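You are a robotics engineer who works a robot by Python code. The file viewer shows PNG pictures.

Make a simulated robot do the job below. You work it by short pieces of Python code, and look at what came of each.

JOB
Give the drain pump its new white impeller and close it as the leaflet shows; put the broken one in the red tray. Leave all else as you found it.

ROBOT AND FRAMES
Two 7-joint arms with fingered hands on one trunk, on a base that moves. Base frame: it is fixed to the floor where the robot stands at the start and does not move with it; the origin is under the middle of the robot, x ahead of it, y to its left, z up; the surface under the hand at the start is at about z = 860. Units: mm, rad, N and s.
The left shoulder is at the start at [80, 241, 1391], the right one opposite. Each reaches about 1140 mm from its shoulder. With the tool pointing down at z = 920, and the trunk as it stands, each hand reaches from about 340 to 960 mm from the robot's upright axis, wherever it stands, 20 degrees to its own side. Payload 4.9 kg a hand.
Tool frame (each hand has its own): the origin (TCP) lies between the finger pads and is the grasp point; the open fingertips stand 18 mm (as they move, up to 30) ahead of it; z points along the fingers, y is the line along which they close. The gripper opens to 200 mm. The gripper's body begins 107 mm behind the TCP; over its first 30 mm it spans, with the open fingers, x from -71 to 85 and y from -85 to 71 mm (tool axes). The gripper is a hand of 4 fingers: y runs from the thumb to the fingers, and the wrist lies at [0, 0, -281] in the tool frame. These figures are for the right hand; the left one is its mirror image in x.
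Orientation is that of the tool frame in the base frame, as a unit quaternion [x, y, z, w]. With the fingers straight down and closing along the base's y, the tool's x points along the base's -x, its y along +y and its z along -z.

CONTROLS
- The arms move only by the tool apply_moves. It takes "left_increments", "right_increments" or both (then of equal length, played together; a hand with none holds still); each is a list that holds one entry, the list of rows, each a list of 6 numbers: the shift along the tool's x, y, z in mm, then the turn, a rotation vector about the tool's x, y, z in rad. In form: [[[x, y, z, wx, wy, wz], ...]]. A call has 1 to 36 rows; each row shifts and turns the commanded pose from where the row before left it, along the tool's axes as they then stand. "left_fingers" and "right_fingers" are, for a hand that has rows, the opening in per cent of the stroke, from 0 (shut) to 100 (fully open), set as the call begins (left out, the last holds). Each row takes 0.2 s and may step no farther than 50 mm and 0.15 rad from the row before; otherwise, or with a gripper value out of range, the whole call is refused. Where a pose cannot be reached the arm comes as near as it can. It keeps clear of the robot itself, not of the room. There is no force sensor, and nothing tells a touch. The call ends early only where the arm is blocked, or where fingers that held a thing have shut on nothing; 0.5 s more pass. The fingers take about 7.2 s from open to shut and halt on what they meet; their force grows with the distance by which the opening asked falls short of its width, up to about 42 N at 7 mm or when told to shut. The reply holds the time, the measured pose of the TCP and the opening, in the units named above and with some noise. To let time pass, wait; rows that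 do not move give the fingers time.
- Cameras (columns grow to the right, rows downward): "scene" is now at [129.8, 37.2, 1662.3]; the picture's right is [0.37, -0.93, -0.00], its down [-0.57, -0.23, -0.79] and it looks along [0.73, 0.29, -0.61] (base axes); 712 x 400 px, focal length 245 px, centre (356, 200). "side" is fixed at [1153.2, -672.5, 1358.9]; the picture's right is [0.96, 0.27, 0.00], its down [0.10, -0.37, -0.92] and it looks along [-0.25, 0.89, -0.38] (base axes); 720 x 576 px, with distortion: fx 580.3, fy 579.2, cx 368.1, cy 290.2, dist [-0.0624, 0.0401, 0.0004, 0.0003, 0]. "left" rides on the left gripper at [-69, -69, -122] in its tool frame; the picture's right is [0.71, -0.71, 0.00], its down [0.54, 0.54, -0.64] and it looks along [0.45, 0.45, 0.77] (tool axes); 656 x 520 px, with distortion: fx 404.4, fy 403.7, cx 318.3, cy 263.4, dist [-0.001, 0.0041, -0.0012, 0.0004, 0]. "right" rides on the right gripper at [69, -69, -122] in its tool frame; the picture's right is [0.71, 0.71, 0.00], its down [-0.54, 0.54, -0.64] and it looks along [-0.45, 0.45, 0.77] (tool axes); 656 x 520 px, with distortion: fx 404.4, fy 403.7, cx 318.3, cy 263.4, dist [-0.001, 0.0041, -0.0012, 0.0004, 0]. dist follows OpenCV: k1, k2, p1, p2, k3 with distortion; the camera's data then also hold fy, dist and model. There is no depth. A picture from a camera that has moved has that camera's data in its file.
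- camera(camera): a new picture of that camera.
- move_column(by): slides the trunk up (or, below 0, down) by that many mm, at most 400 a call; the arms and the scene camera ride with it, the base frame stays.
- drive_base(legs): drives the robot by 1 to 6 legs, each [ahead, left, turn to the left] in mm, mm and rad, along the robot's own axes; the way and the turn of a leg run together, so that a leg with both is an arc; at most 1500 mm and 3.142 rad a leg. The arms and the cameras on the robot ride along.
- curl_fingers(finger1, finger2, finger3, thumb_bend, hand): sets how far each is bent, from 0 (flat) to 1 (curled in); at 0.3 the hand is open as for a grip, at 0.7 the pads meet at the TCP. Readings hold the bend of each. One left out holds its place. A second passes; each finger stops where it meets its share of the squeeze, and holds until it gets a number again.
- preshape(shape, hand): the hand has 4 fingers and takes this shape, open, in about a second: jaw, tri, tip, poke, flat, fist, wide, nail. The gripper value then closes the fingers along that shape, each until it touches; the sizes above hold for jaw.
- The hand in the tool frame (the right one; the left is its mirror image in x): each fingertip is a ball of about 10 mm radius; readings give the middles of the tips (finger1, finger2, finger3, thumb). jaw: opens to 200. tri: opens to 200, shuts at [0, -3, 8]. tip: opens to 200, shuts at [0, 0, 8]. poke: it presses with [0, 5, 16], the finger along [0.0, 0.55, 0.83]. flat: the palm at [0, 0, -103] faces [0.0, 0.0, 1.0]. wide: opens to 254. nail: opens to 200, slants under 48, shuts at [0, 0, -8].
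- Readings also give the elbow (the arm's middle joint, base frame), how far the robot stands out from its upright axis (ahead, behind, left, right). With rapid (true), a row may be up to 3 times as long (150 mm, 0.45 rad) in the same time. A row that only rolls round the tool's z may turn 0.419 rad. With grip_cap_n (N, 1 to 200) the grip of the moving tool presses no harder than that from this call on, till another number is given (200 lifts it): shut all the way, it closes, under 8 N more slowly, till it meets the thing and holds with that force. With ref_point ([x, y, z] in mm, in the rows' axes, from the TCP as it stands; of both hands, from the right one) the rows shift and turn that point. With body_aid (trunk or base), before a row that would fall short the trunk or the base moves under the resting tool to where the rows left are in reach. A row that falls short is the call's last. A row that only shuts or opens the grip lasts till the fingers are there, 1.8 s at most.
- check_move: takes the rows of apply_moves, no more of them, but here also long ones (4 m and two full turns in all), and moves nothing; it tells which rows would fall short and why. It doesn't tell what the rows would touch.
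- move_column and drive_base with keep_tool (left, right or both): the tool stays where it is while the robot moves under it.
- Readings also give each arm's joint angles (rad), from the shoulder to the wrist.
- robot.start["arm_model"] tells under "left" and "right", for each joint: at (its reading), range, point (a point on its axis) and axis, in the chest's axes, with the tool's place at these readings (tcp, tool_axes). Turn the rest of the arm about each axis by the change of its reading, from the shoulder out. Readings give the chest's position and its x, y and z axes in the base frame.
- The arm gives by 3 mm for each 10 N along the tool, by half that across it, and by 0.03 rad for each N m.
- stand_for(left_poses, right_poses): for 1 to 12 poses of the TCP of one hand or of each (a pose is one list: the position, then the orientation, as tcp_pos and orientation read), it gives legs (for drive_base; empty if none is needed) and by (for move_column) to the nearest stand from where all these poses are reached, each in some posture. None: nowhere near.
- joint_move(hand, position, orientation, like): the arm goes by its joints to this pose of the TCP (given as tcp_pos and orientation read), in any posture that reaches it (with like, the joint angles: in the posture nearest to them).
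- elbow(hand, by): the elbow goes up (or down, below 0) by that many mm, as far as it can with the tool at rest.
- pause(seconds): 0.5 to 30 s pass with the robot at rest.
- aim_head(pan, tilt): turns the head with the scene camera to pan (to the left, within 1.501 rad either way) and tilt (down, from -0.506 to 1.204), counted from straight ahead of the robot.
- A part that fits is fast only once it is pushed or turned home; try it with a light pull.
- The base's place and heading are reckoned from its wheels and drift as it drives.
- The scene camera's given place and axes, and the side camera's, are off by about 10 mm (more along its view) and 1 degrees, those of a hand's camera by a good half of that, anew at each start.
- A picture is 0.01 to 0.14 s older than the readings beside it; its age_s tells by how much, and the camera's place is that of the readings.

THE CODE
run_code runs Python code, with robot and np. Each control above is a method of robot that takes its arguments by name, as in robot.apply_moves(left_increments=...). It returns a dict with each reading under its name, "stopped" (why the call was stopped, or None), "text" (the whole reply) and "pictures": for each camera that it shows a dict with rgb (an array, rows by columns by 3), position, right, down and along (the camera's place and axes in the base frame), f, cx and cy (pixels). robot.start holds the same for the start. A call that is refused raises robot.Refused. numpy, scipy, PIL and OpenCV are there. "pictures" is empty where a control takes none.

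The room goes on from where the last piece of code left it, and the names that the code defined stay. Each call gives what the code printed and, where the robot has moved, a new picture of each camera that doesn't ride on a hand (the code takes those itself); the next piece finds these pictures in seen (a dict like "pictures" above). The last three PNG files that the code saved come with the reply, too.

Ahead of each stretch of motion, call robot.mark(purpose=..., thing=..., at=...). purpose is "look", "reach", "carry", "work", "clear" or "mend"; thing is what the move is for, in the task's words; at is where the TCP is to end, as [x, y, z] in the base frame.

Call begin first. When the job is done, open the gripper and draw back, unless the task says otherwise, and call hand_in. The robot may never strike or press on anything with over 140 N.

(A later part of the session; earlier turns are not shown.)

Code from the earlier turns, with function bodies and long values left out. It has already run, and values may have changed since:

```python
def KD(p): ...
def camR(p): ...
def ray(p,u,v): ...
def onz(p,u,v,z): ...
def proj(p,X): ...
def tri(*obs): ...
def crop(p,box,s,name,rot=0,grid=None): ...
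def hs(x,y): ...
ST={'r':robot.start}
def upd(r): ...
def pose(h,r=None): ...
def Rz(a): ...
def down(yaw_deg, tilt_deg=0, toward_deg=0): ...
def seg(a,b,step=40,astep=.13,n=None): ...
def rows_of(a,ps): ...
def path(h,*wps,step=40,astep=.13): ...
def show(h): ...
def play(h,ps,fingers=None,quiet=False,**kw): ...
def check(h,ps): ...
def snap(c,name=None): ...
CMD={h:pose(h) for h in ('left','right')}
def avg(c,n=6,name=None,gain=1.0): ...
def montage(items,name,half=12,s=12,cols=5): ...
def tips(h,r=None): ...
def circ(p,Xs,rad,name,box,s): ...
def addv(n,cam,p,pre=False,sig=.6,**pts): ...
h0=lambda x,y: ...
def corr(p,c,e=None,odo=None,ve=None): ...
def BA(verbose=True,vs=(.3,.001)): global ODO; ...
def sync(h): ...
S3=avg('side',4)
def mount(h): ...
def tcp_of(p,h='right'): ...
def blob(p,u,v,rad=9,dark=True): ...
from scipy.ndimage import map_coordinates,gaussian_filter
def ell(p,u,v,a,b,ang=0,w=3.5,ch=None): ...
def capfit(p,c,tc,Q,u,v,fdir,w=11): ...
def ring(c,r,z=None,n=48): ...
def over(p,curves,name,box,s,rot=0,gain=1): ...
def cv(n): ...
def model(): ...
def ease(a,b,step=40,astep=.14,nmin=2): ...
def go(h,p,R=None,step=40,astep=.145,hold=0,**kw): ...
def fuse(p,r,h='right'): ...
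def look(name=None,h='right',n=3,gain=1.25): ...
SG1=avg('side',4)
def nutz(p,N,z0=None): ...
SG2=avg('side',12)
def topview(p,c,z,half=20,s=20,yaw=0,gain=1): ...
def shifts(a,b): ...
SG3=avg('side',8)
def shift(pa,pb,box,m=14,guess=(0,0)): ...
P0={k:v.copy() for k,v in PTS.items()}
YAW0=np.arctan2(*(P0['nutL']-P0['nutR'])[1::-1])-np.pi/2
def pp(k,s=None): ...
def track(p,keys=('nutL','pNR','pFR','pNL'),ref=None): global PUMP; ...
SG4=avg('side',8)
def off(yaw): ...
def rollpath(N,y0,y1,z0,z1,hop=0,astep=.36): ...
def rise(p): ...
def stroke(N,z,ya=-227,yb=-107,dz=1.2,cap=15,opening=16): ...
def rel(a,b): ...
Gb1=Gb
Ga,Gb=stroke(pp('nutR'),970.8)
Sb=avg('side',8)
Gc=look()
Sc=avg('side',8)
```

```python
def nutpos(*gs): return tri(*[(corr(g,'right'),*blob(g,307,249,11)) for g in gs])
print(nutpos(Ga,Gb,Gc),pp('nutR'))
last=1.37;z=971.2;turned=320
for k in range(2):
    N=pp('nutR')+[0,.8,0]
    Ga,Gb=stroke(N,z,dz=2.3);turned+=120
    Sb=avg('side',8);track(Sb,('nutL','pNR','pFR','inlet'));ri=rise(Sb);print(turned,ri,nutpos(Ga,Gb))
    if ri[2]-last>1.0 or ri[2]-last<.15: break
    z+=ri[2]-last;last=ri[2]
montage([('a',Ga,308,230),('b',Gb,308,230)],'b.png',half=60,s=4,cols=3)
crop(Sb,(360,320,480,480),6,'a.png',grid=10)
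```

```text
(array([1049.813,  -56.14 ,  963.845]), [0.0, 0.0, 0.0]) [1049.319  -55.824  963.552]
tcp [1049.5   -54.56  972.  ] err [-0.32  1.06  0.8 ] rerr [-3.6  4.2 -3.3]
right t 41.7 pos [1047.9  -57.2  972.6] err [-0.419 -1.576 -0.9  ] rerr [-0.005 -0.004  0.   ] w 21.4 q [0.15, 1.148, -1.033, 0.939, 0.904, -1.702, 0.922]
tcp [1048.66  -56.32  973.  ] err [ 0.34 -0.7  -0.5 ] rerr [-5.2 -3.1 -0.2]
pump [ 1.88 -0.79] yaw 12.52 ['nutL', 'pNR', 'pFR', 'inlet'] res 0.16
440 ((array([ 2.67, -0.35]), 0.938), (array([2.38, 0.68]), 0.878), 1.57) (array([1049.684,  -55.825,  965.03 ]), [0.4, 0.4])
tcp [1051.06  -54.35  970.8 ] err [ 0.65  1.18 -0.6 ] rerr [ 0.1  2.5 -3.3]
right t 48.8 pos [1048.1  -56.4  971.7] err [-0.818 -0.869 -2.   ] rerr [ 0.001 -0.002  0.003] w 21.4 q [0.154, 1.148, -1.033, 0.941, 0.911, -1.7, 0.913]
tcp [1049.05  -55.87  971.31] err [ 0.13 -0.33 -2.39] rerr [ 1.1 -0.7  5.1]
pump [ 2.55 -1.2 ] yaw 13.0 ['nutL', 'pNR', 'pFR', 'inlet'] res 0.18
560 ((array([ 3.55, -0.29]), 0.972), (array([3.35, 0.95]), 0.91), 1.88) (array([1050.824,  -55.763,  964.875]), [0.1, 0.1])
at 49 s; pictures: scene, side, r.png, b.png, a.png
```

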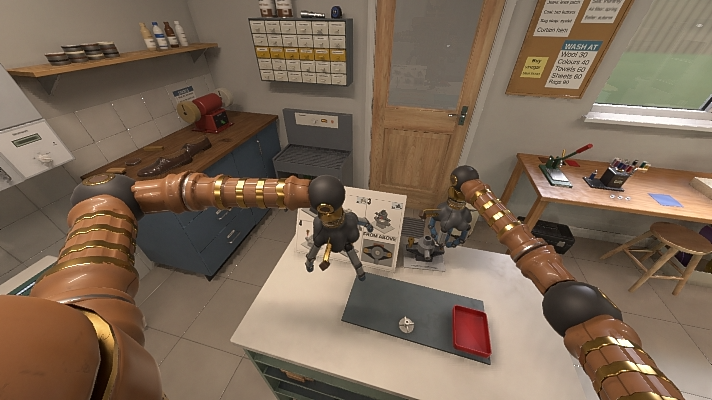

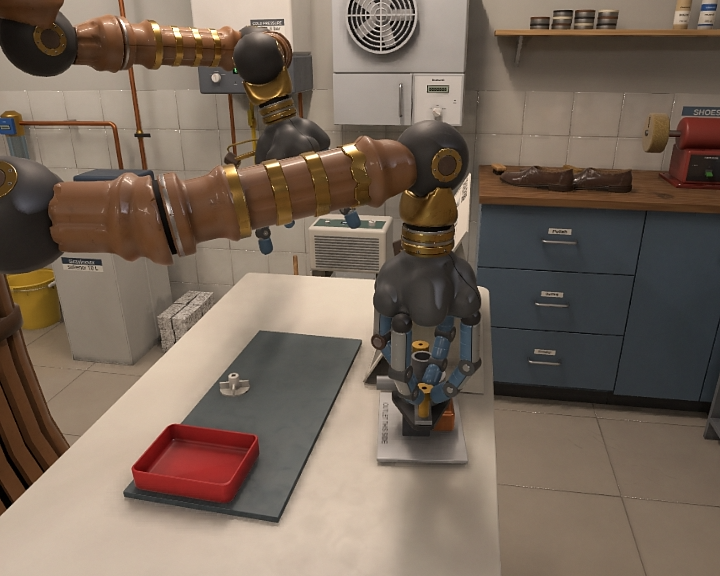

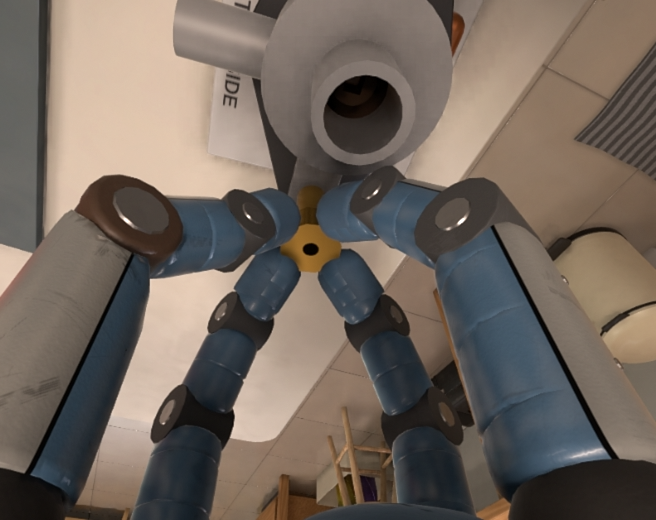

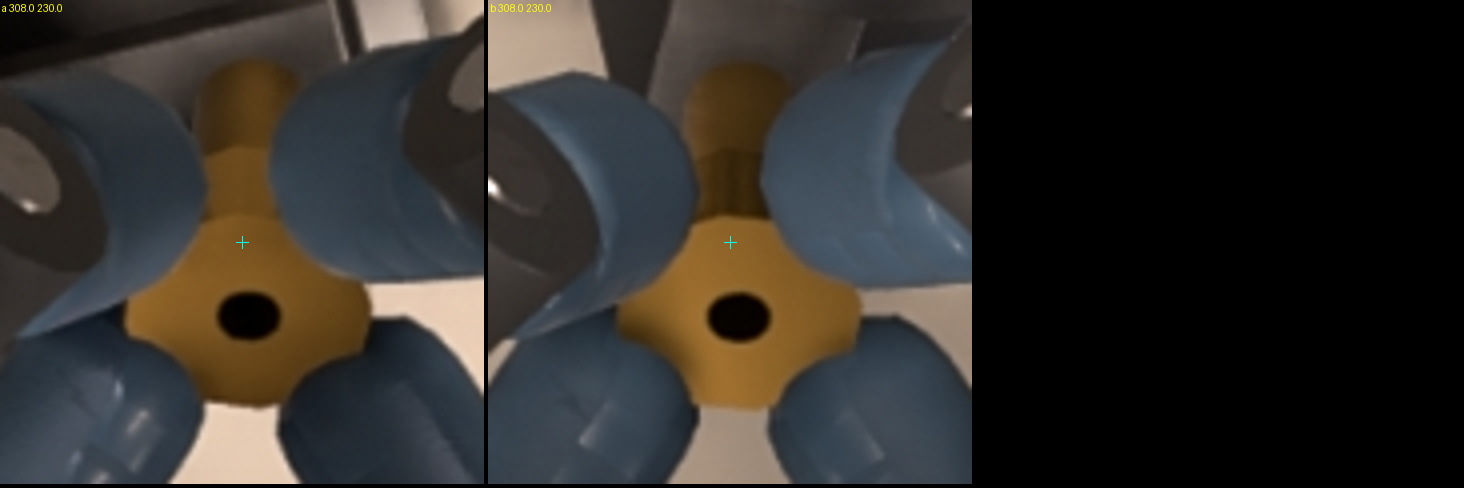

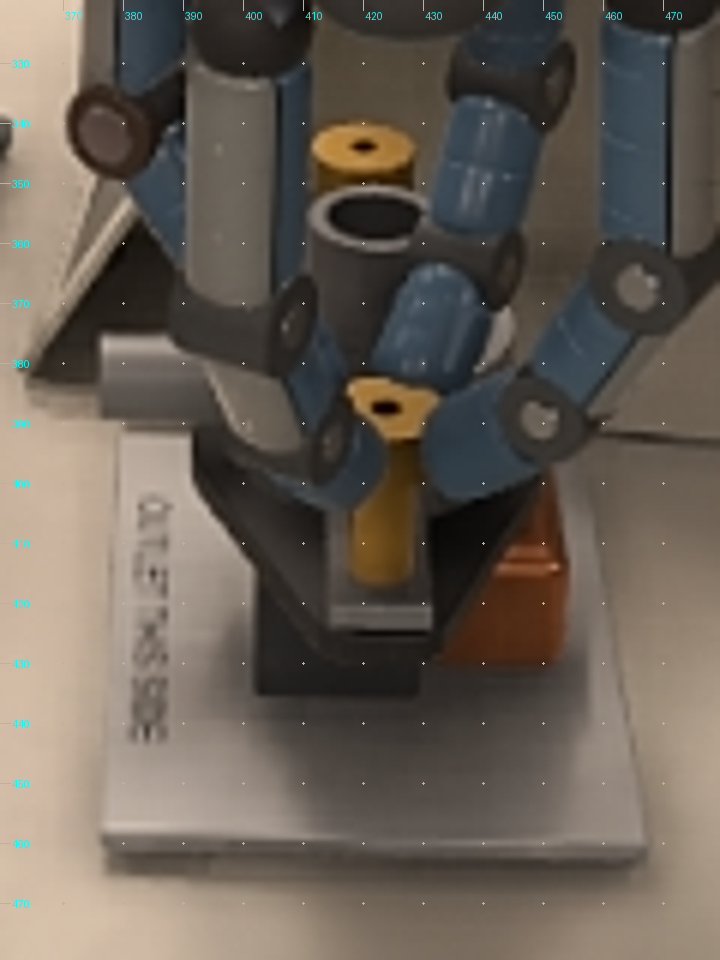

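```python
for k in range(3):
    N=pp('nutR')+[0,.5,0]
    Ga,Gb=stroke(N,z,dz=2.0);turned+=120
    Sb=avg('side',8);track(Sb,('nutL','pNR','pFR','inlet'));ri=rise(Sb);print(turned,ri,nutpos(Ga,Gb))
    if ri[2]-last>.8 or ri[2]-last<.05: break
    z+=.33;last=ri[2]
montage([('a',Ga,308,230),('b',Gb,308,230)],'b.png',half=60,s=4,cols=3)
crop(Sb,(360,320,480,480),6,'a.png',grid=10)
```

```text
tcp [1053.28  -55.39  970.95] err [ 1.7   0.74 -0.76] rerr [ 2.9 -2.7 -0.5]
right t 56.2 pos [1050.5  -54.8  970.5] err [ 0.427  1.33  -3.21 ] rerr [-0.002 -0.001  0.   ] w 20.4 q [0.143, 1.147, -1.019, 0.929, 0.897, -1.702, 0.911]
tcp [1050.6   -54.35  971.07] err [ 0.52  1.78 -2.64] rerr [-1.8 -1.6 -0.2]
pump [ 2.42 -1.23] yaw 12.88 ['nutL', 'pNR', 'pFR', 'inlet'] res 0.13
680 ((array([ 3.14, -0.47]), 0.968), (array([3.01, 0.98]), 0.913), 2.2) (array([1051.776,  -55.804,  963.786]), [0.1, 0.1])
tcp [1052.04  -55.19  971.89] err [ 0.71  1.   -0.15] rerr [-0.3 -3.7 -0.8]
right t 62.9 pos [1049.7  -55.1  973.2] err [-0.126  1.09  -0.84 ] rerr [-0.001  0.002  0.   ] w 17.8 q [0.147, 1.155, -1.037, 0.927, 0.913, -1.7, 0.916]
tcp [1049.88  -54.4   972.95] err [ 0.06  1.79 -1.09] rerr [-3.3  0.8  0.6]
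pump [ 2.39 -1.22] yaw 12.91 ['nutL', 'pNR', 'pFR', 'inlet'] res 0.2
800 ((array([ 3.2 , -0.67]), 0.981), (array([3.06, 0.97]), 0.91), 2.49) (array([1051.274,  -56.161,  964.941]), [0.5, 0.5])
tcp [1052.35  -54.38  971.55] err [ 1.03  1.79 -0.82] rerr [-2.6 -0.2 -1.7]
right t 69.5 pos [1050.5  -54.5  971.9] err [ 0.68   1.672 -2.47 ] rerr [-0.004 -0.001  0.003] w 20.0 q [0.145, 1.154, -1.031, 0.925, 0.906, -1.7, 0.911]
tcp [1050.63  -54.84  972.25] err [ 0.81  1.33 -2.12] rerr [-4.6 -0.2  1.7]
pump [ 3.86 -1.37] yaw 13.69 ['nutL', 'pNR', 'pFR', 'inlet'] res 0.32
920 ((array([ 5.03, -0.84]), 0.988), (array([5.21, 1.1 ]), 0.9), 2.95) (array([1052.661,  -55.647,  966.375]), [0.7, 0.7])
at 69 s; pictures: scene, side, r.png, b.png, a.png
```

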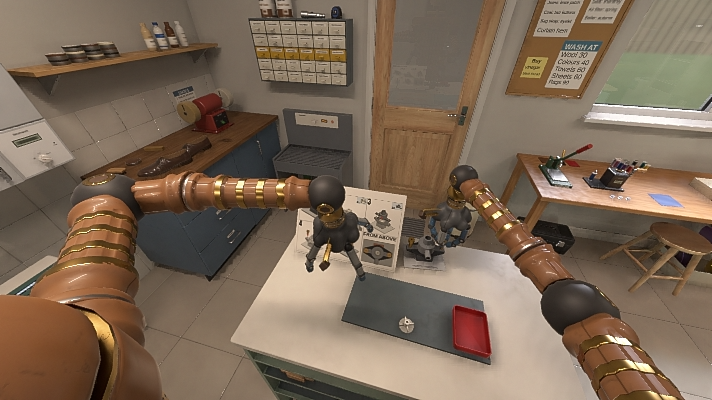

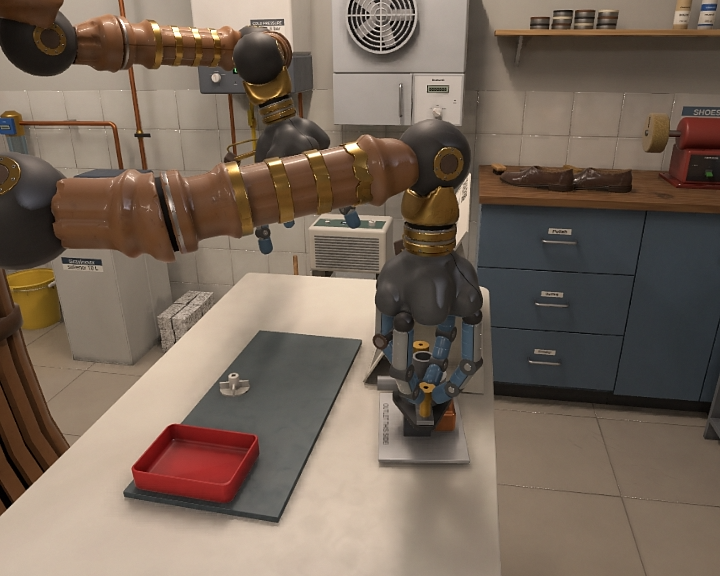

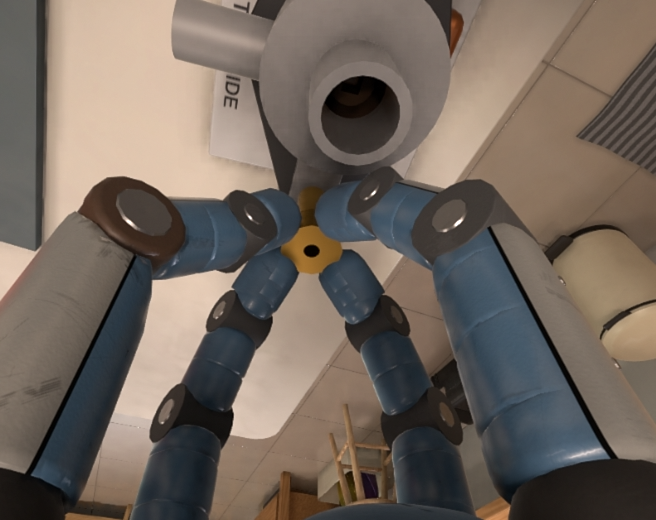

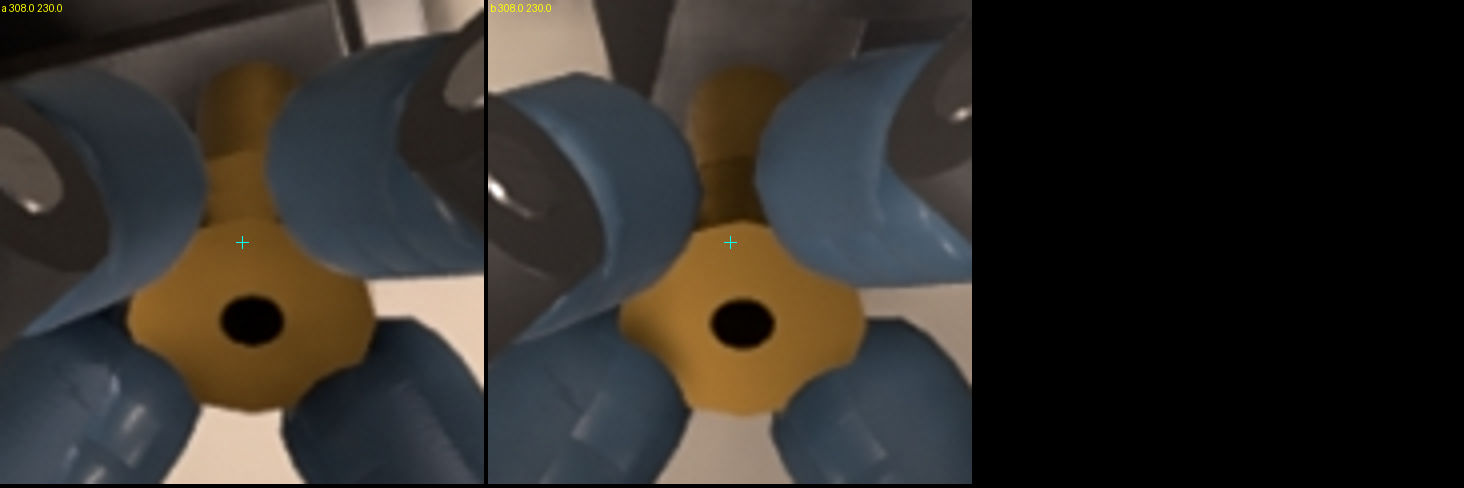

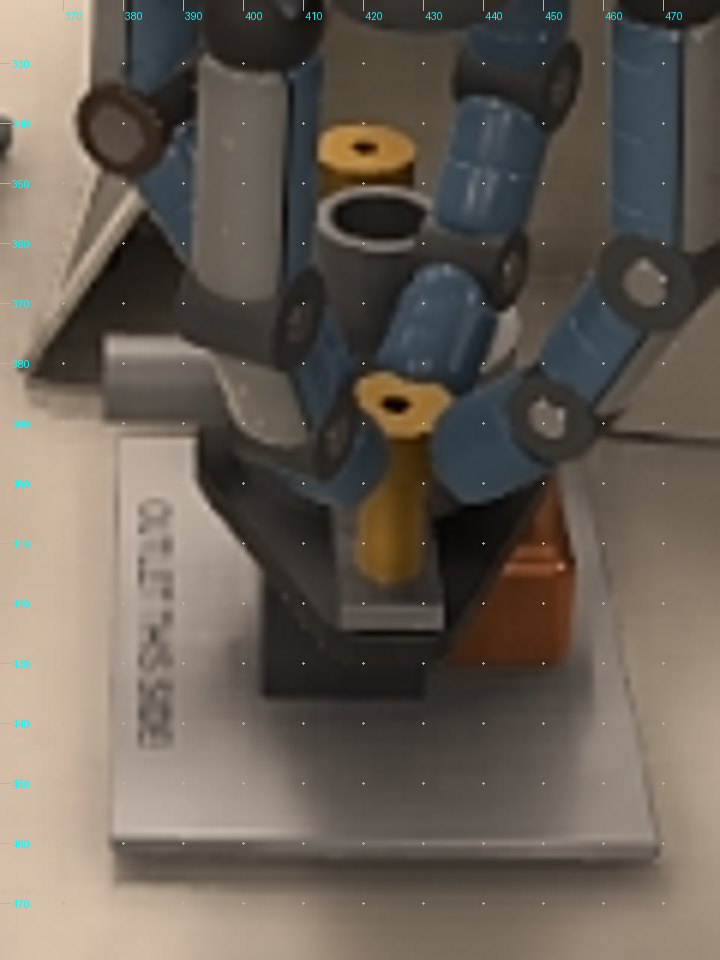

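```python
z+=.5
for k in range(2):
    N=pp('nutR')+[-.3,.2,0]
    Ga,Gb=stroke(N,z,dz=1.5);turned+=120
    Sb=avg('side',8);track(Sb,('nutL','pNR','pFR','inlet'));ri=rise(Sb);print(turned,ri,nutpos(Ga,Gb))
    if ri[2]-last>.7 or ri[2]-last<.05: break
    z+=.33;last=ri[2]
montage([('a',Ga,308,230),('b',Gb,308,230)],'b.png',half=60,s=4,cols=3)
crop(Sb,(360,320,480,480),6,'a.png',grid=10)
```

```text
tcp [1053.71  -55.31  972.91] err [ 0.43  1.12 -0.29] rerr [-2.6 -3.2  0.5]
right t 76.4 pos [1053.5  -56.   973.2] err [ 1.72   0.433 -1.5  ] rerr [-0.001  0.002  0.006] w 20.0 q [0.138, 1.154, -1.016, 0.911, 0.897, -1.7, 0.897]
tcp [1053.73  -55.66  972.75] err [ 1.95  0.77 -1.95] rerr [-0.8  1.2  6.2]
pump [ 4.29 -1.71] yaw 13.85 ['pNR', 'pFR', 'inlet'] res 0.34
1040 ((array([ 5.59, -0.66]), 0.978), (array([5.5 , 1.56]), 0.865), 3.37) (array([1054.12 ,  -55.935,  966.278]), [0.4, 0.4])
tcp [1053.95  -54.06  972.91] err [ 0.07  2.67 -0.62] rerr [-1.2  1.1  2. ]
right t 82.8 pos [1053.1  -55.2  973.4] err [ 0.718  1.538 -1.63 ] rerr [-0.004 -0.001  0.009] w 17.0 q [0.136, 1.157, -1.021, 0.909, 0.901, -1.7, 0.897]
tcp [1053.41  -55.33  973.38] err [ 1.03  1.41 -1.65] rerr [-5.1 -1.3  7. ]
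pump [ 5.04 -1.99] yaw 14.41 ['pNR', 'pFR', 'inlet'] res 0.28
1160 ((array([ 6.62, -0.75]), 0.975), (array([6.55, 1.56]), 0.878), 3.51) (array([1054.378,  -55.281,  967.242]), [0.3, 0.3])
at 83 s; pictures: scene, side, r.png, b.png, a.png
```

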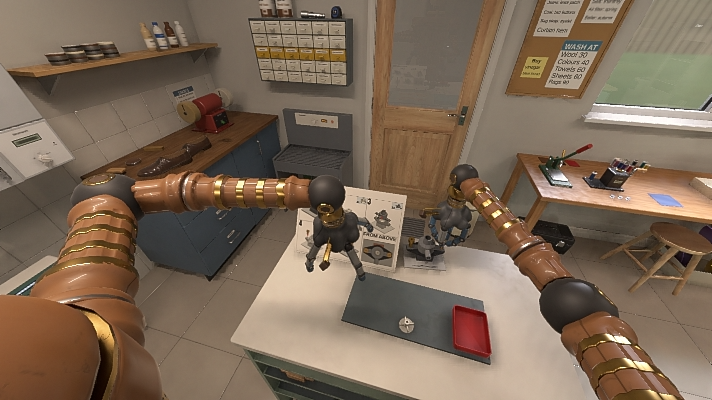

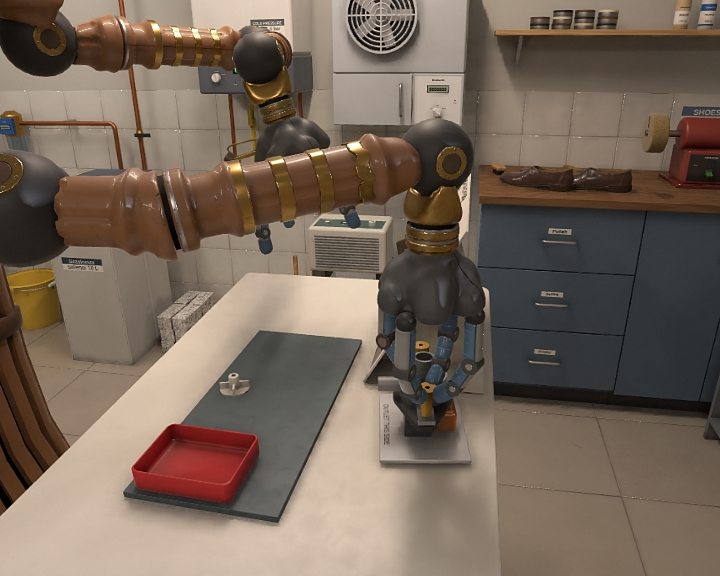

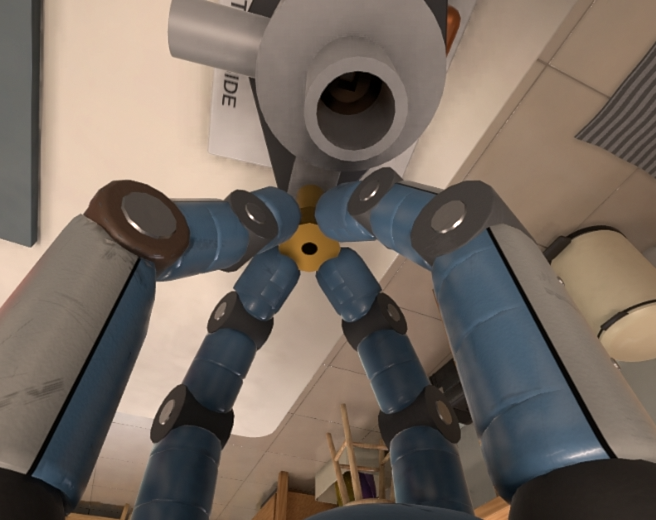

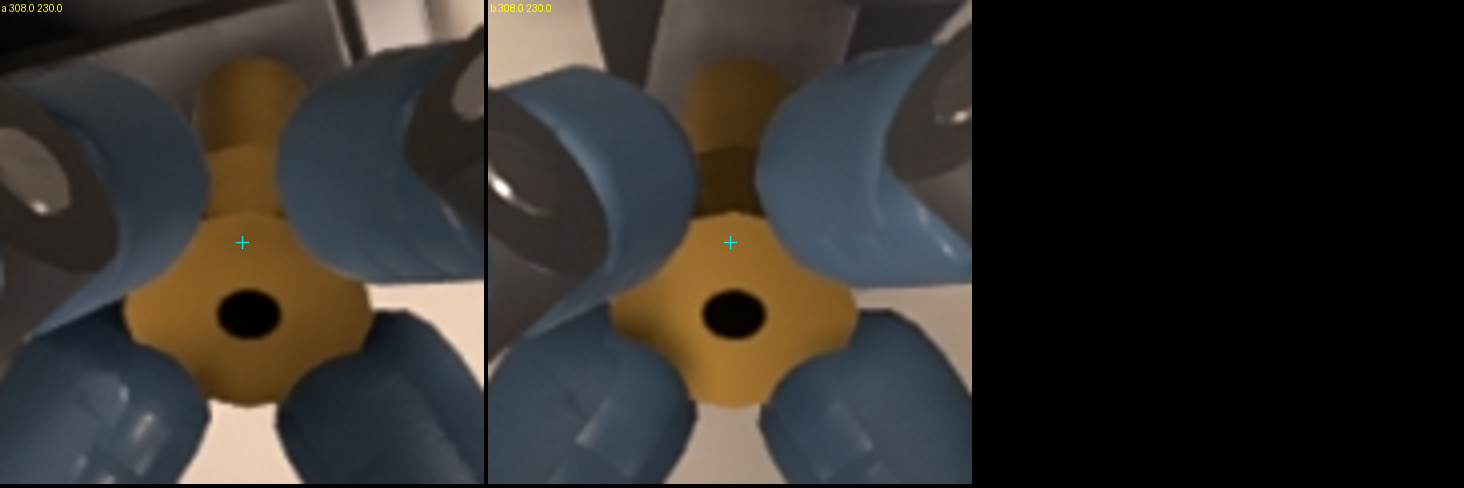

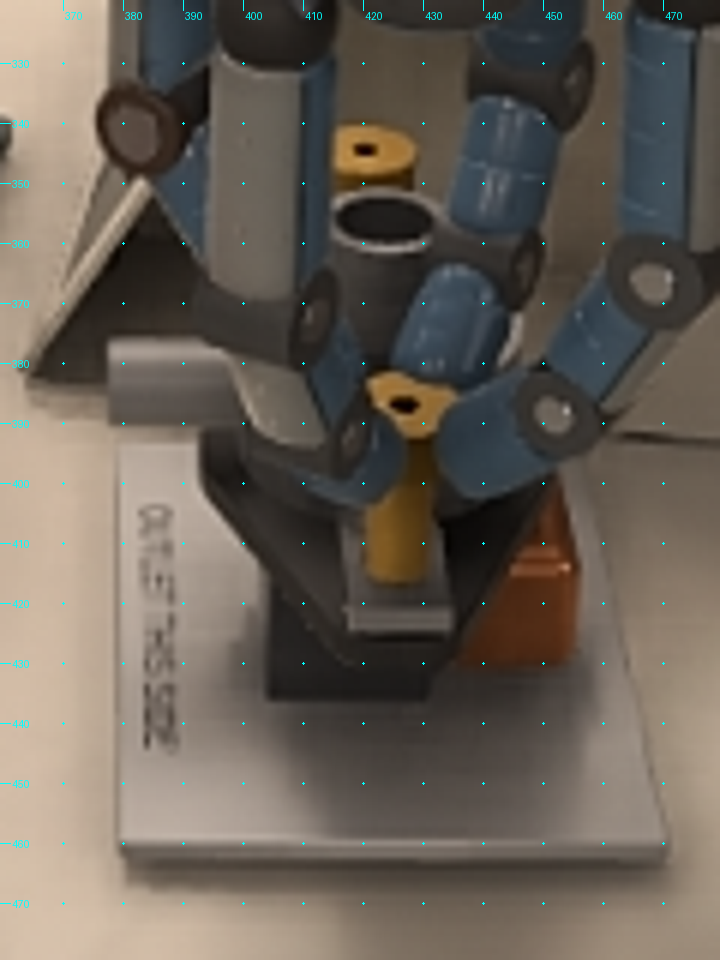

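```python
def off(yaw): return np.array([np.interp(yaw,[-214,-124],[0,1.3]),1.0,0])
N=pp('nutR')
play('right',[(CMD['right'][0]-[0,0,1],CMD['right'][1])],fingers=15,quiet=True)
So=avg('side',8);track(So,('nutL','pNR','pFR','inlet'));print(rise(So));N=pp('nutR')
play('right',rollpath(N,-107,-220,977.5,977.5,hop=4,astep=.4),quiet=True)
G0=look();print(blob(G0,307,243,11),proj(corr(G0,'right'),[*G0['tcp'][0][:2],966.8]))
play('right',[CMD['right']],fingers=0,grip_cap_n=9)
Ga=look();print(ST['r']['right_fingertips'])
play('right',rollpath(N,-220,-76,977.5,977.9,astep=.33))
Gb=look('r.png');print(ST['r']['right_fingertips'])
Sb=avg('side',8);track(Sb,('nutL','pNR','pFR','inlet','pNL'))
montage([('0',G0,308,230),('a',Ga,308,230),('b',Gb,308,230)],'b.png',half=60,s=4,cols=3)
crop(Sb,(360,320,480,480),6,'a.png',grid=10)
```

```text
pump [ 4.94 -2.02] yaw 14.45 ['pNR', 'pFR', 'inlet'] res 0.33
((array([ 6.48, -0.72]), 0.987), (array([6.42, 1.56]), 0.871), 3.47)
tcp [1056.37  -56.63  975.19] err [ 1.44  0.87 -2.31] rerr [-1.6 -0.3 -2.1]
(np.float64(306.15), np.float64(244.8)) [[306.252 244.49 ]]
right t 87.6 pos [1056.7  -56.6  974.9] err [ 1.771  0.897 -2.6  ] rerr [0. 0. 0.] w 20.6 q [0.063, 1.084, -0.764, 0.895, 0.674, -1.773, 2.789]
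tcp [1056.31  -55.82  974.93] err [ 1.38  1.67 -2.57] rerr [-0.6  0.3  0.2]
[[19.5, 0.1, 7.5], [-0.2, 20.3, 8.1], [-19.7, 0.2, 8.0], [-0.6, -19.3, 7.6]]
right t 89.9 pos [1053.9  -55.8  981.1] err [0.271 1.697 3.2  ] rerr [-0.002 -0.009  0.004] w 19.6 q [0.154, 1.189, -1.086, 0.913, 0.965, -1.676, 0.379]
tcp [1054.49  -54.7   981.47] err [0.86 2.8  3.57] rerr [-1.  -7.9  4.5]
[[12.8, -1.0, 4.4], [0.3, 14.4, 4.5], [-15.9, 0.1, 6.3], [0.0, -12.0, 4.2]]
pump [ 7.26 -1.68] yaw 13.02 ['pNR', 'pFR', 'pNL'] res 0.87
at 90 s; pictures: scene, side, r.png, b.png, a.png
```

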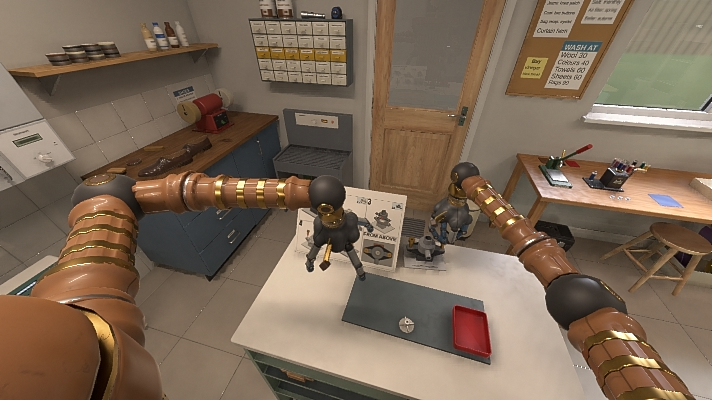

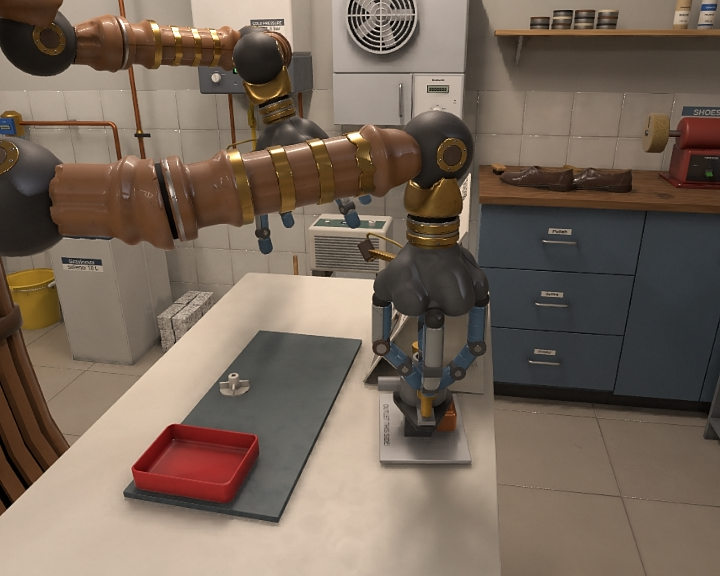

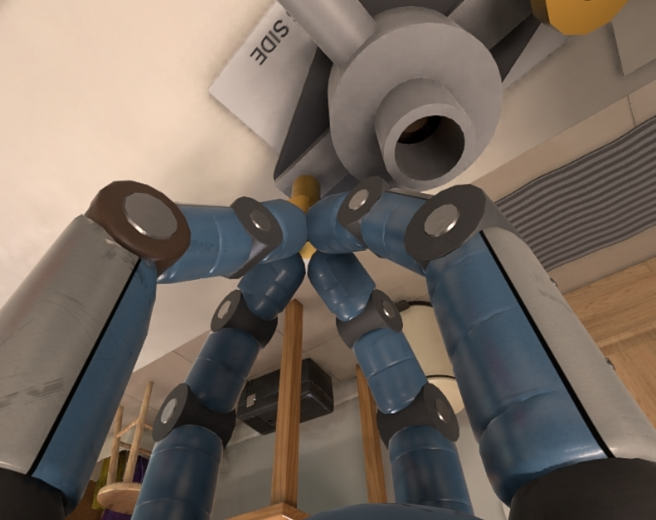

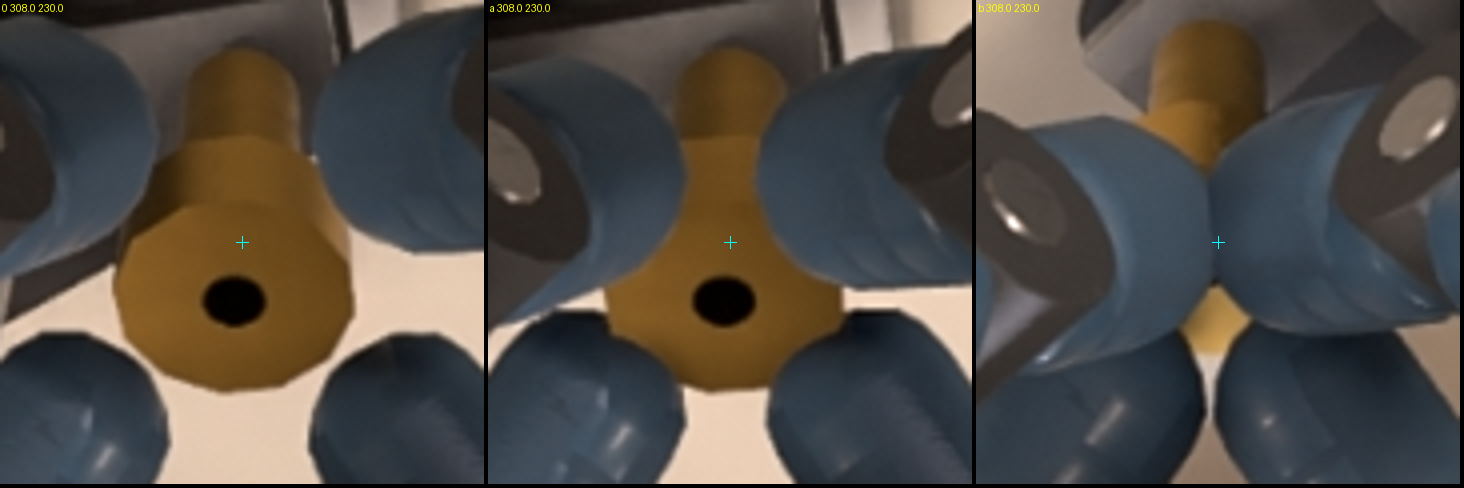

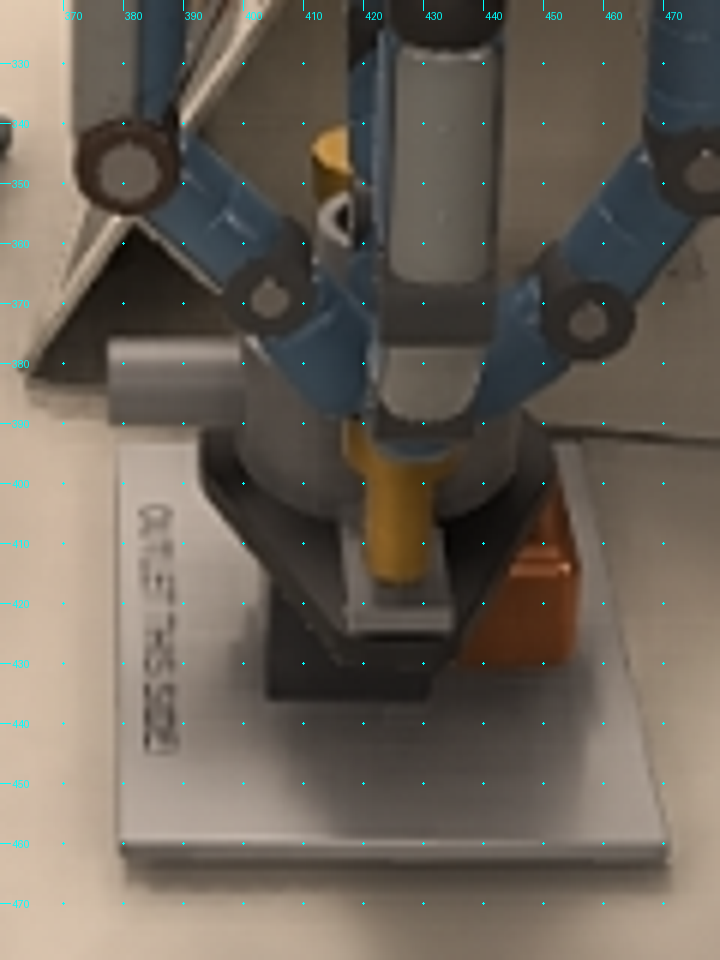

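```python
Sp=Sb; PUMP=np.array([4.94,-2.02,np.radians(14.45)-YAW0])
def off(yaw): return np.array([1.3,1.3,0])
play('right',rollpath(N,-76,59.5,979.5,980,astep=.33))
Gc=look('r.png');print(ST['r']['right_fingertips'])
Sb=avg('side',8);track(Sb,('nutL','pNR','pFR','inlet'))
for p in (Sp,Sb): print(shift(So,p,(419,410,433,419),4),shift(So,p,(414,419,437,428),4))
montage([('b',Gb,308,220),('c',Gc,308,220)],'b.png',half=50,s=6,cols=2)
crop(Sb,(360,320,480,480),6,'a.png',grid=10)
```

```text
right t 92.1 pos [1053.7  -56.7  981.9] err [0.071 1.097 1.9  ] rerr [0.    0.    0.006] w 19.1 q [0.192, 1.283, -1.311, 0.909, 1.185, -1.587, -1.941]
tcp [1053.4   -56.07  981.82] err [-0.23  1.73  1.82] rerr [0.  0.6 5.2]
[[13.3, 0.1, 4.5], [0.3, 14.4, 4.5], [-15.9, 0.1, 6.3], [0.0, -13.6, 5.3]]
pump [ 4.86 -1.83] yaw 14.55 ['nutL', 'pNR', 'pFR'] res 0.23
(array([ 0.5 , -0.48]), 0.905) (array([ 0.04, -0.  ]), 0.968)
(array([-0.67, -0.5 ]), 0.858) (array([ 0.31, -0.11]), 0.95)
at 92 s; pictures: scene, side, r.png, b.png, a.png
```

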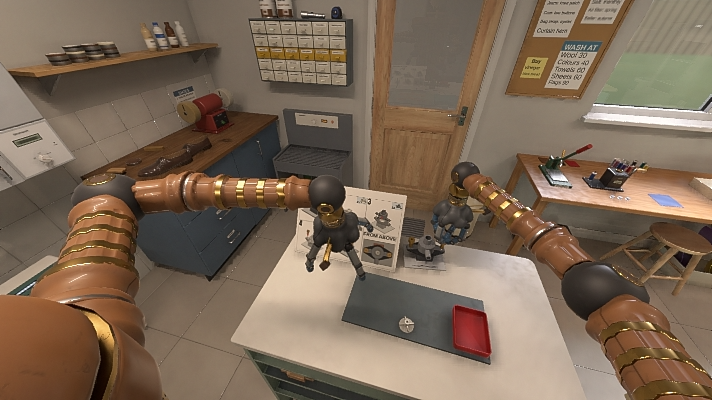

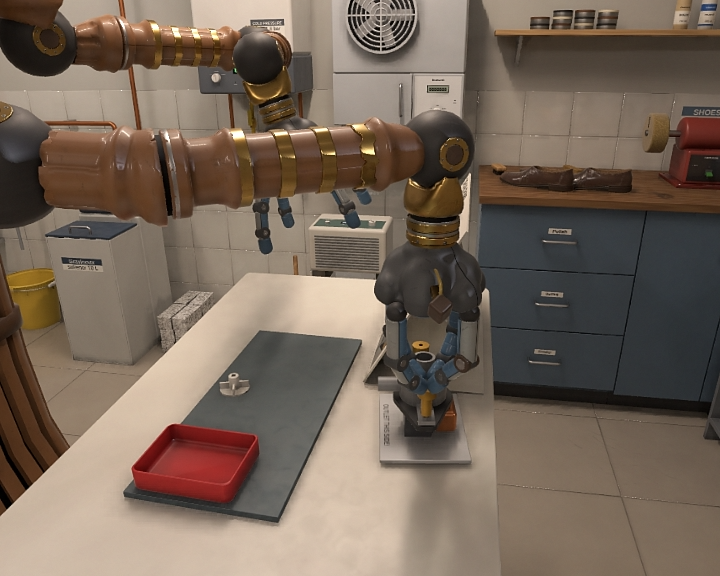

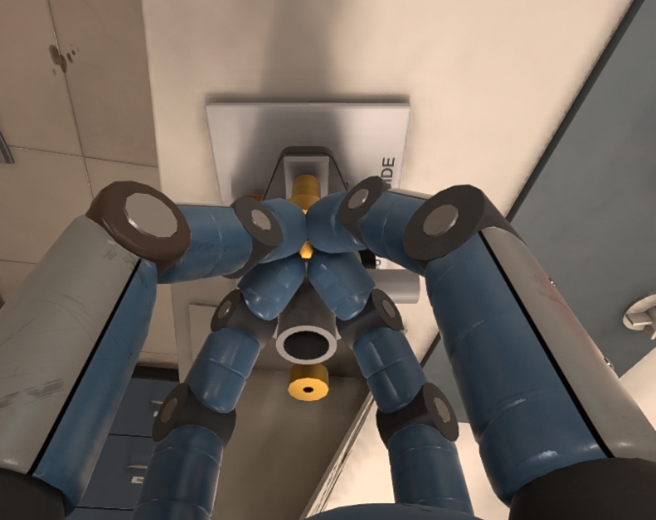

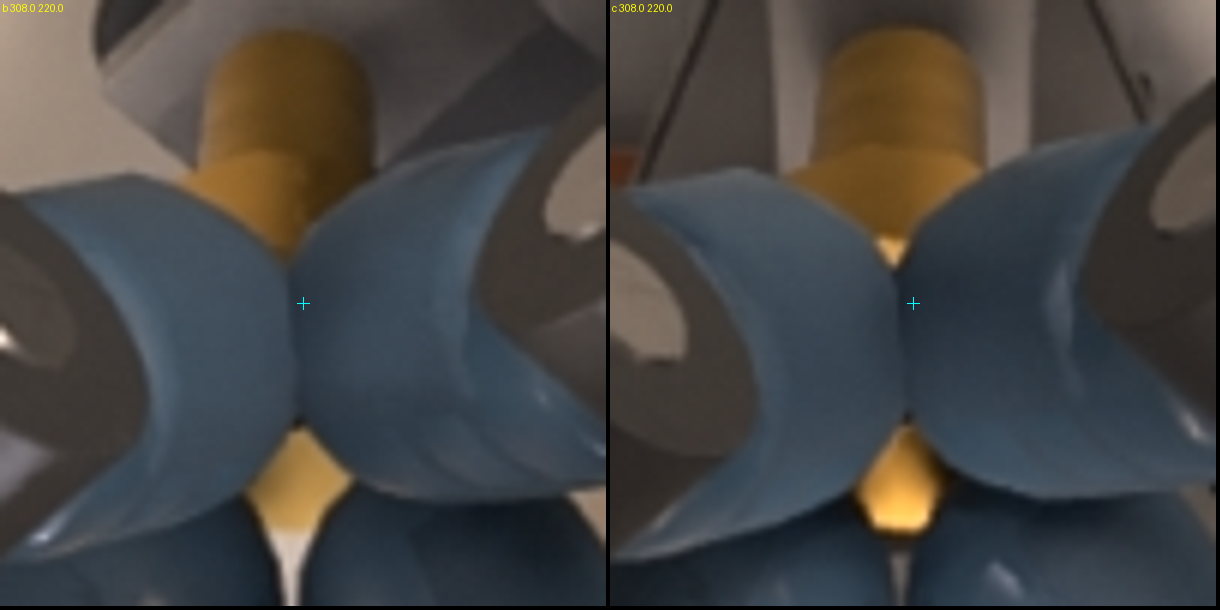

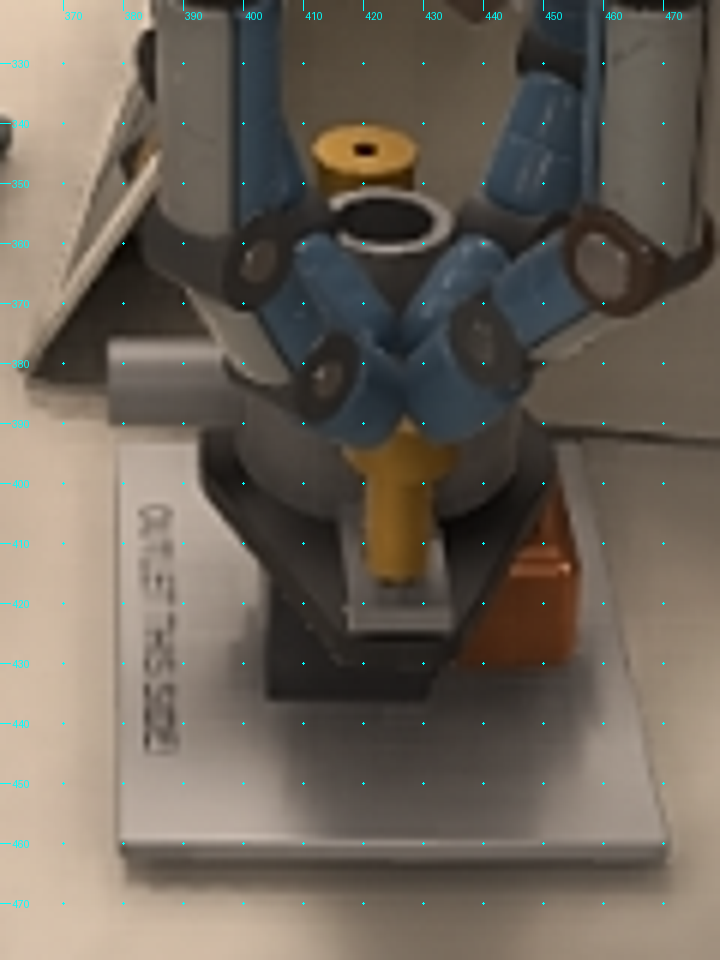

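```python
play('right',rollpath(N,59.5,104,980,980.1,astep=.33),quiet=True);turned+=324
play('right',[(CMD['right'][0]+[0,0,8],CMD['right'][1])]+rollpath(N,104,-225,989,989,astep=.41),fingers=15)
G0=look('r.png');So=avg('side',8);track(So,('nutL','pNR','pFR','inlet'));print(rise(So))
print(pp('nutR'),onz(corr(G0,'right'),*blob(G0,307,226,11),967.7))
crop(So,(360,320,480,480),6,'a.png',grid=10)
```

```text
right t 97.3 pos [1054.1  -57.1  990.6] err [0.471 0.697 1.6  ] rerr [0.    0.    0.004] w 30.2 q [0.033, 1.059, -0.654, 0.923, 0.578, -1.824, 2.847]
tcp [1053.84  -56.18  989.98] err [0.21 1.62 0.98] rerr [-1.  -0.3  1.3]
pump [ 5.18 -1.82] yaw 14.35 ['pNR', 'pFR'] res 0.2
((array([ 6.37, -1.45]), 0.952), (array([6.65, 1.49]), 0.881), 4.47)
[1055.065  -56.321  963.552] [1054.688  -56.35   967.7  ]
at 97 s; pictures: scene, side, r.png, a.png
```

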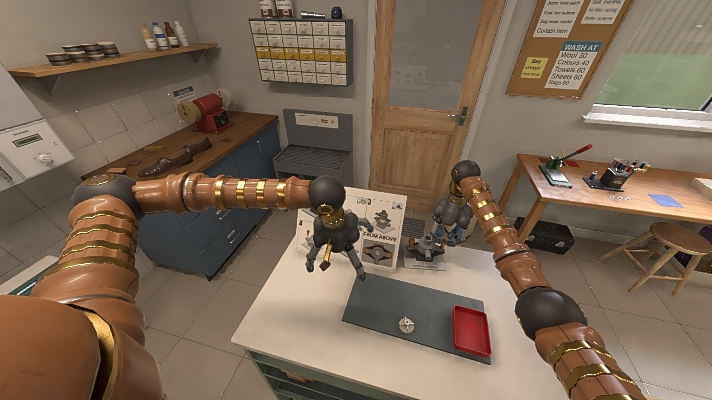

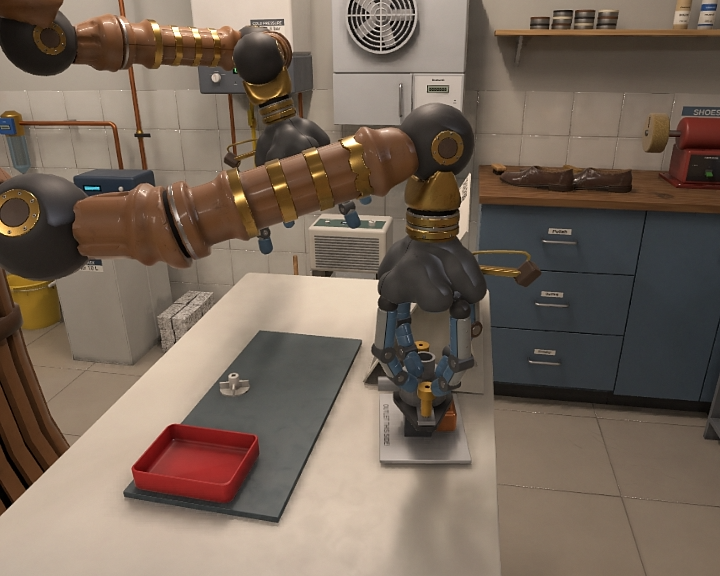

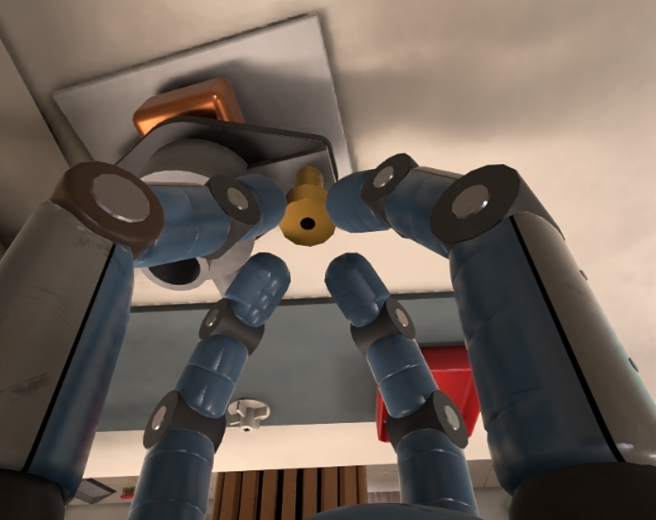

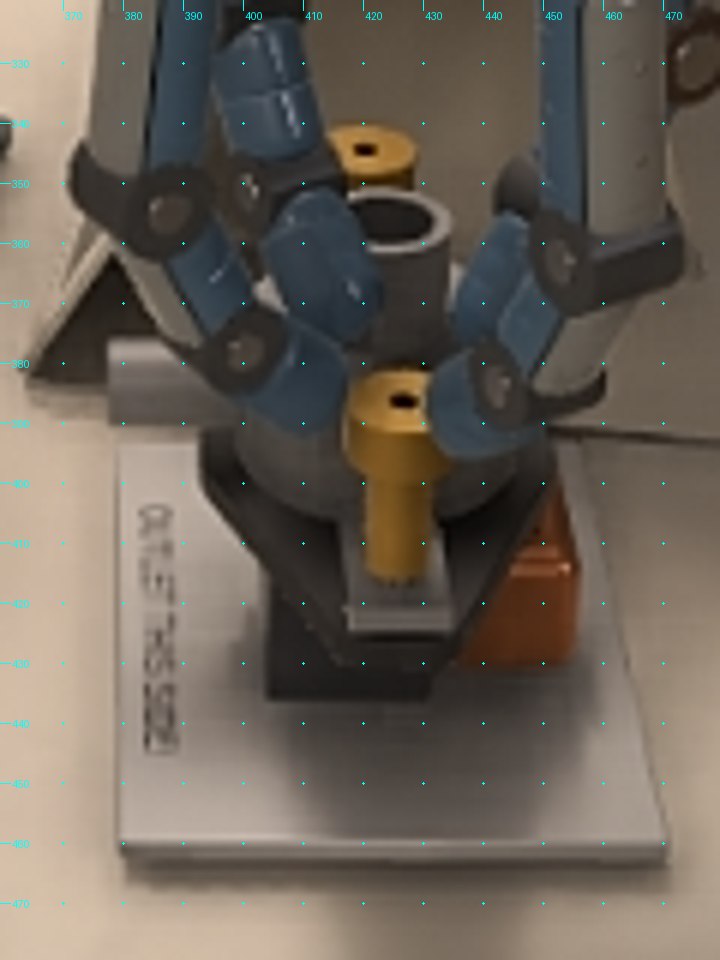

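```python
def brass(p):
    g=p['rgb'].astype(float);return (g[...,0]-g[...,2])/(g[...,0]+g[...,2]+1)
def sleeve_z(p,N):
    # height of the lower end of the nut's sleeve, from the side camera
    q=corr(p,'side');d=q['position']-N;d[2]=0;d/=np.linalg.norm(d);t=np.array([-d[1],d[0],0]);B=brass(p)
    zs=np.arange(914,945,.1);val=0
    for a in (-.5,-.25,0,.25,.5):
        X=N+6.5*(d*np.cos(a)+t*np.sin(a));uv=proj(q,[[X[0],X[1],z] for z in zs]);val=val+map_coordinates(B,[uv[:,1],uv[:,0]],order=1)/5
    lo,hi=val[:20].mean(),val[-60:].mean();f=np.clip((val-lo)/(hi-lo)*1.4-.2,0,1);return round(zs[-1]-f.sum()*.1,2)
print(sleeve_z(S3,P0['nutR']),sleeve_z(SG1,P0['nutR']),sleeve_z(Sp,pp('nutR')),sleeve_z(Sb,pp('nutR')),sleeve_z(So,pp('nutR')))
def off(yaw): return np.array([.7,1.4,0])
def spin(N,top,ya,yb,press=11.3,back=True,fingers=None):
    dz=(yb-ya)/360;A=np.array([N[0],N[1],top+press])-off(ya)
    play('right',ease(CMD['right'],(A,down(ya)),6)+rollpath(N,ya,yb,top+press,top+press+dz,astep=.38),fingers=fingers,quiet=True)
    g=look();print(ST['r']['right_fingertips'])
    if back: unwind(N,yb,ya,top+dz+21)
    return g
def unwind(N,yb,ya,z,fingers=None):
    play('right',[(np.r_[CMD['right'][0][:2],z-1],CMD['right'][1])]+rollpath(N,yb,ya,z,z,astep=.41),fingers=fingers,quiet=True)
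top=967.7;N=pp('nutR')
g=spin(N,top,-225,104,fingers=6.5);turned+=329
G1=look('r.png');S1_=avg('side',8);track(S1_,('nutL','pNR','pFR','inlet'));print(turned,sleeve_z(S1_,pp('nutR')))
montage([('0',G0,308,200),('1',G1,308,200),('g',g,308,220)],'b.png',half=50,s=5,cols=3)
crop(S1_,(360,320,480,480),6,'a.png',grid=10)
```

```text
923.64 923.53 925.8 926.15 926.72
tcp [1055.62  -50.93  981.25] err [1.26 6.8  1.34] rerr [ 4.8  2.4 -0.6]
[[8.0, 2.9, 2.2], [-7.0, 14.1, 5.7], [-12.0, -1.5, 6.2], [0.2, -11.6, 4.9]]
STOPPED: stopped in row 6 (right hand): the held thing left the tool; the commanded pose is now the measured one
time_s: 103.1
left_tcp_pos: [797.1, 254.3, 1085.4]
left_orientation: [0.88, 0.449, 0.149, 0.049]
left_gripper_width: 199.9
left_shape: jaw
left_bend: [0.3, 0.3, 0.3, 0.3]
left_fingertips: [[-109.4, -0.2, 8.1], [0.0, 109.8, 7.6], [110.1, 0.5, 7.4], [0.2, -109.8, 8.7]]
left_joint angles: [1.073, 1.527, -1.641, 2.281, 1.176, -1.48, 0.602]
left_elbow: [520.0, 612.2, 1367.8]
right_tcp_pos: [1055.3, -57.1, 990.8]
right_orientation: [-0.223, 0.975, 0.002, 0.001]
right_gripper_width: 12.3
right_shape: jaw
right_bend: [0.67, 0.68, 0.67, 0.68]
right_fingertips: [[17.1, -0.6, 8.3], [0.1, 15.1, 8.2], [-16.5, 0.1, 8.8], [-0.9, -15.6, 7.8]]
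right_joint angles: [0.173, 1.223, -1.147, 0.923, 1.037, -1.665, -1.377]
right_elbow: [695.8, -279.7, 1258.7]
right joints allow a turn about the tool's z of: [4.712, -1.571]
trunk travel left (down, up): [-409.0, 431.0]
robot x, y, heading: [193.3, -2.6, 0.004]
stands out: [935.0, 300.0, 688.0, 368.0]
chest position: [197.0, 0.8, 1389.9]
chest axes: [[1.0, -0.0007, -0.0053], [0.0007, 1.0, -0.0014], [0.0053, 0.0014, 1.0]]
head pan, tilt: [0.38, 0.654]
stopped in row 6 (right hand): the held thing left the tool; the commanded pose is now the measured one
tcp [1055.57  -56.07  990.09] err [1.21 1.65 0.47] rerr [    4.5     1.8 -1905.3]
pump [ 4.81 -2.13] yaw 14.77 ['pNR', 'pFR'] res 0.19
1813 926.4
at 103 s; pictures: scene, side, r.png, b.png, a.png
```

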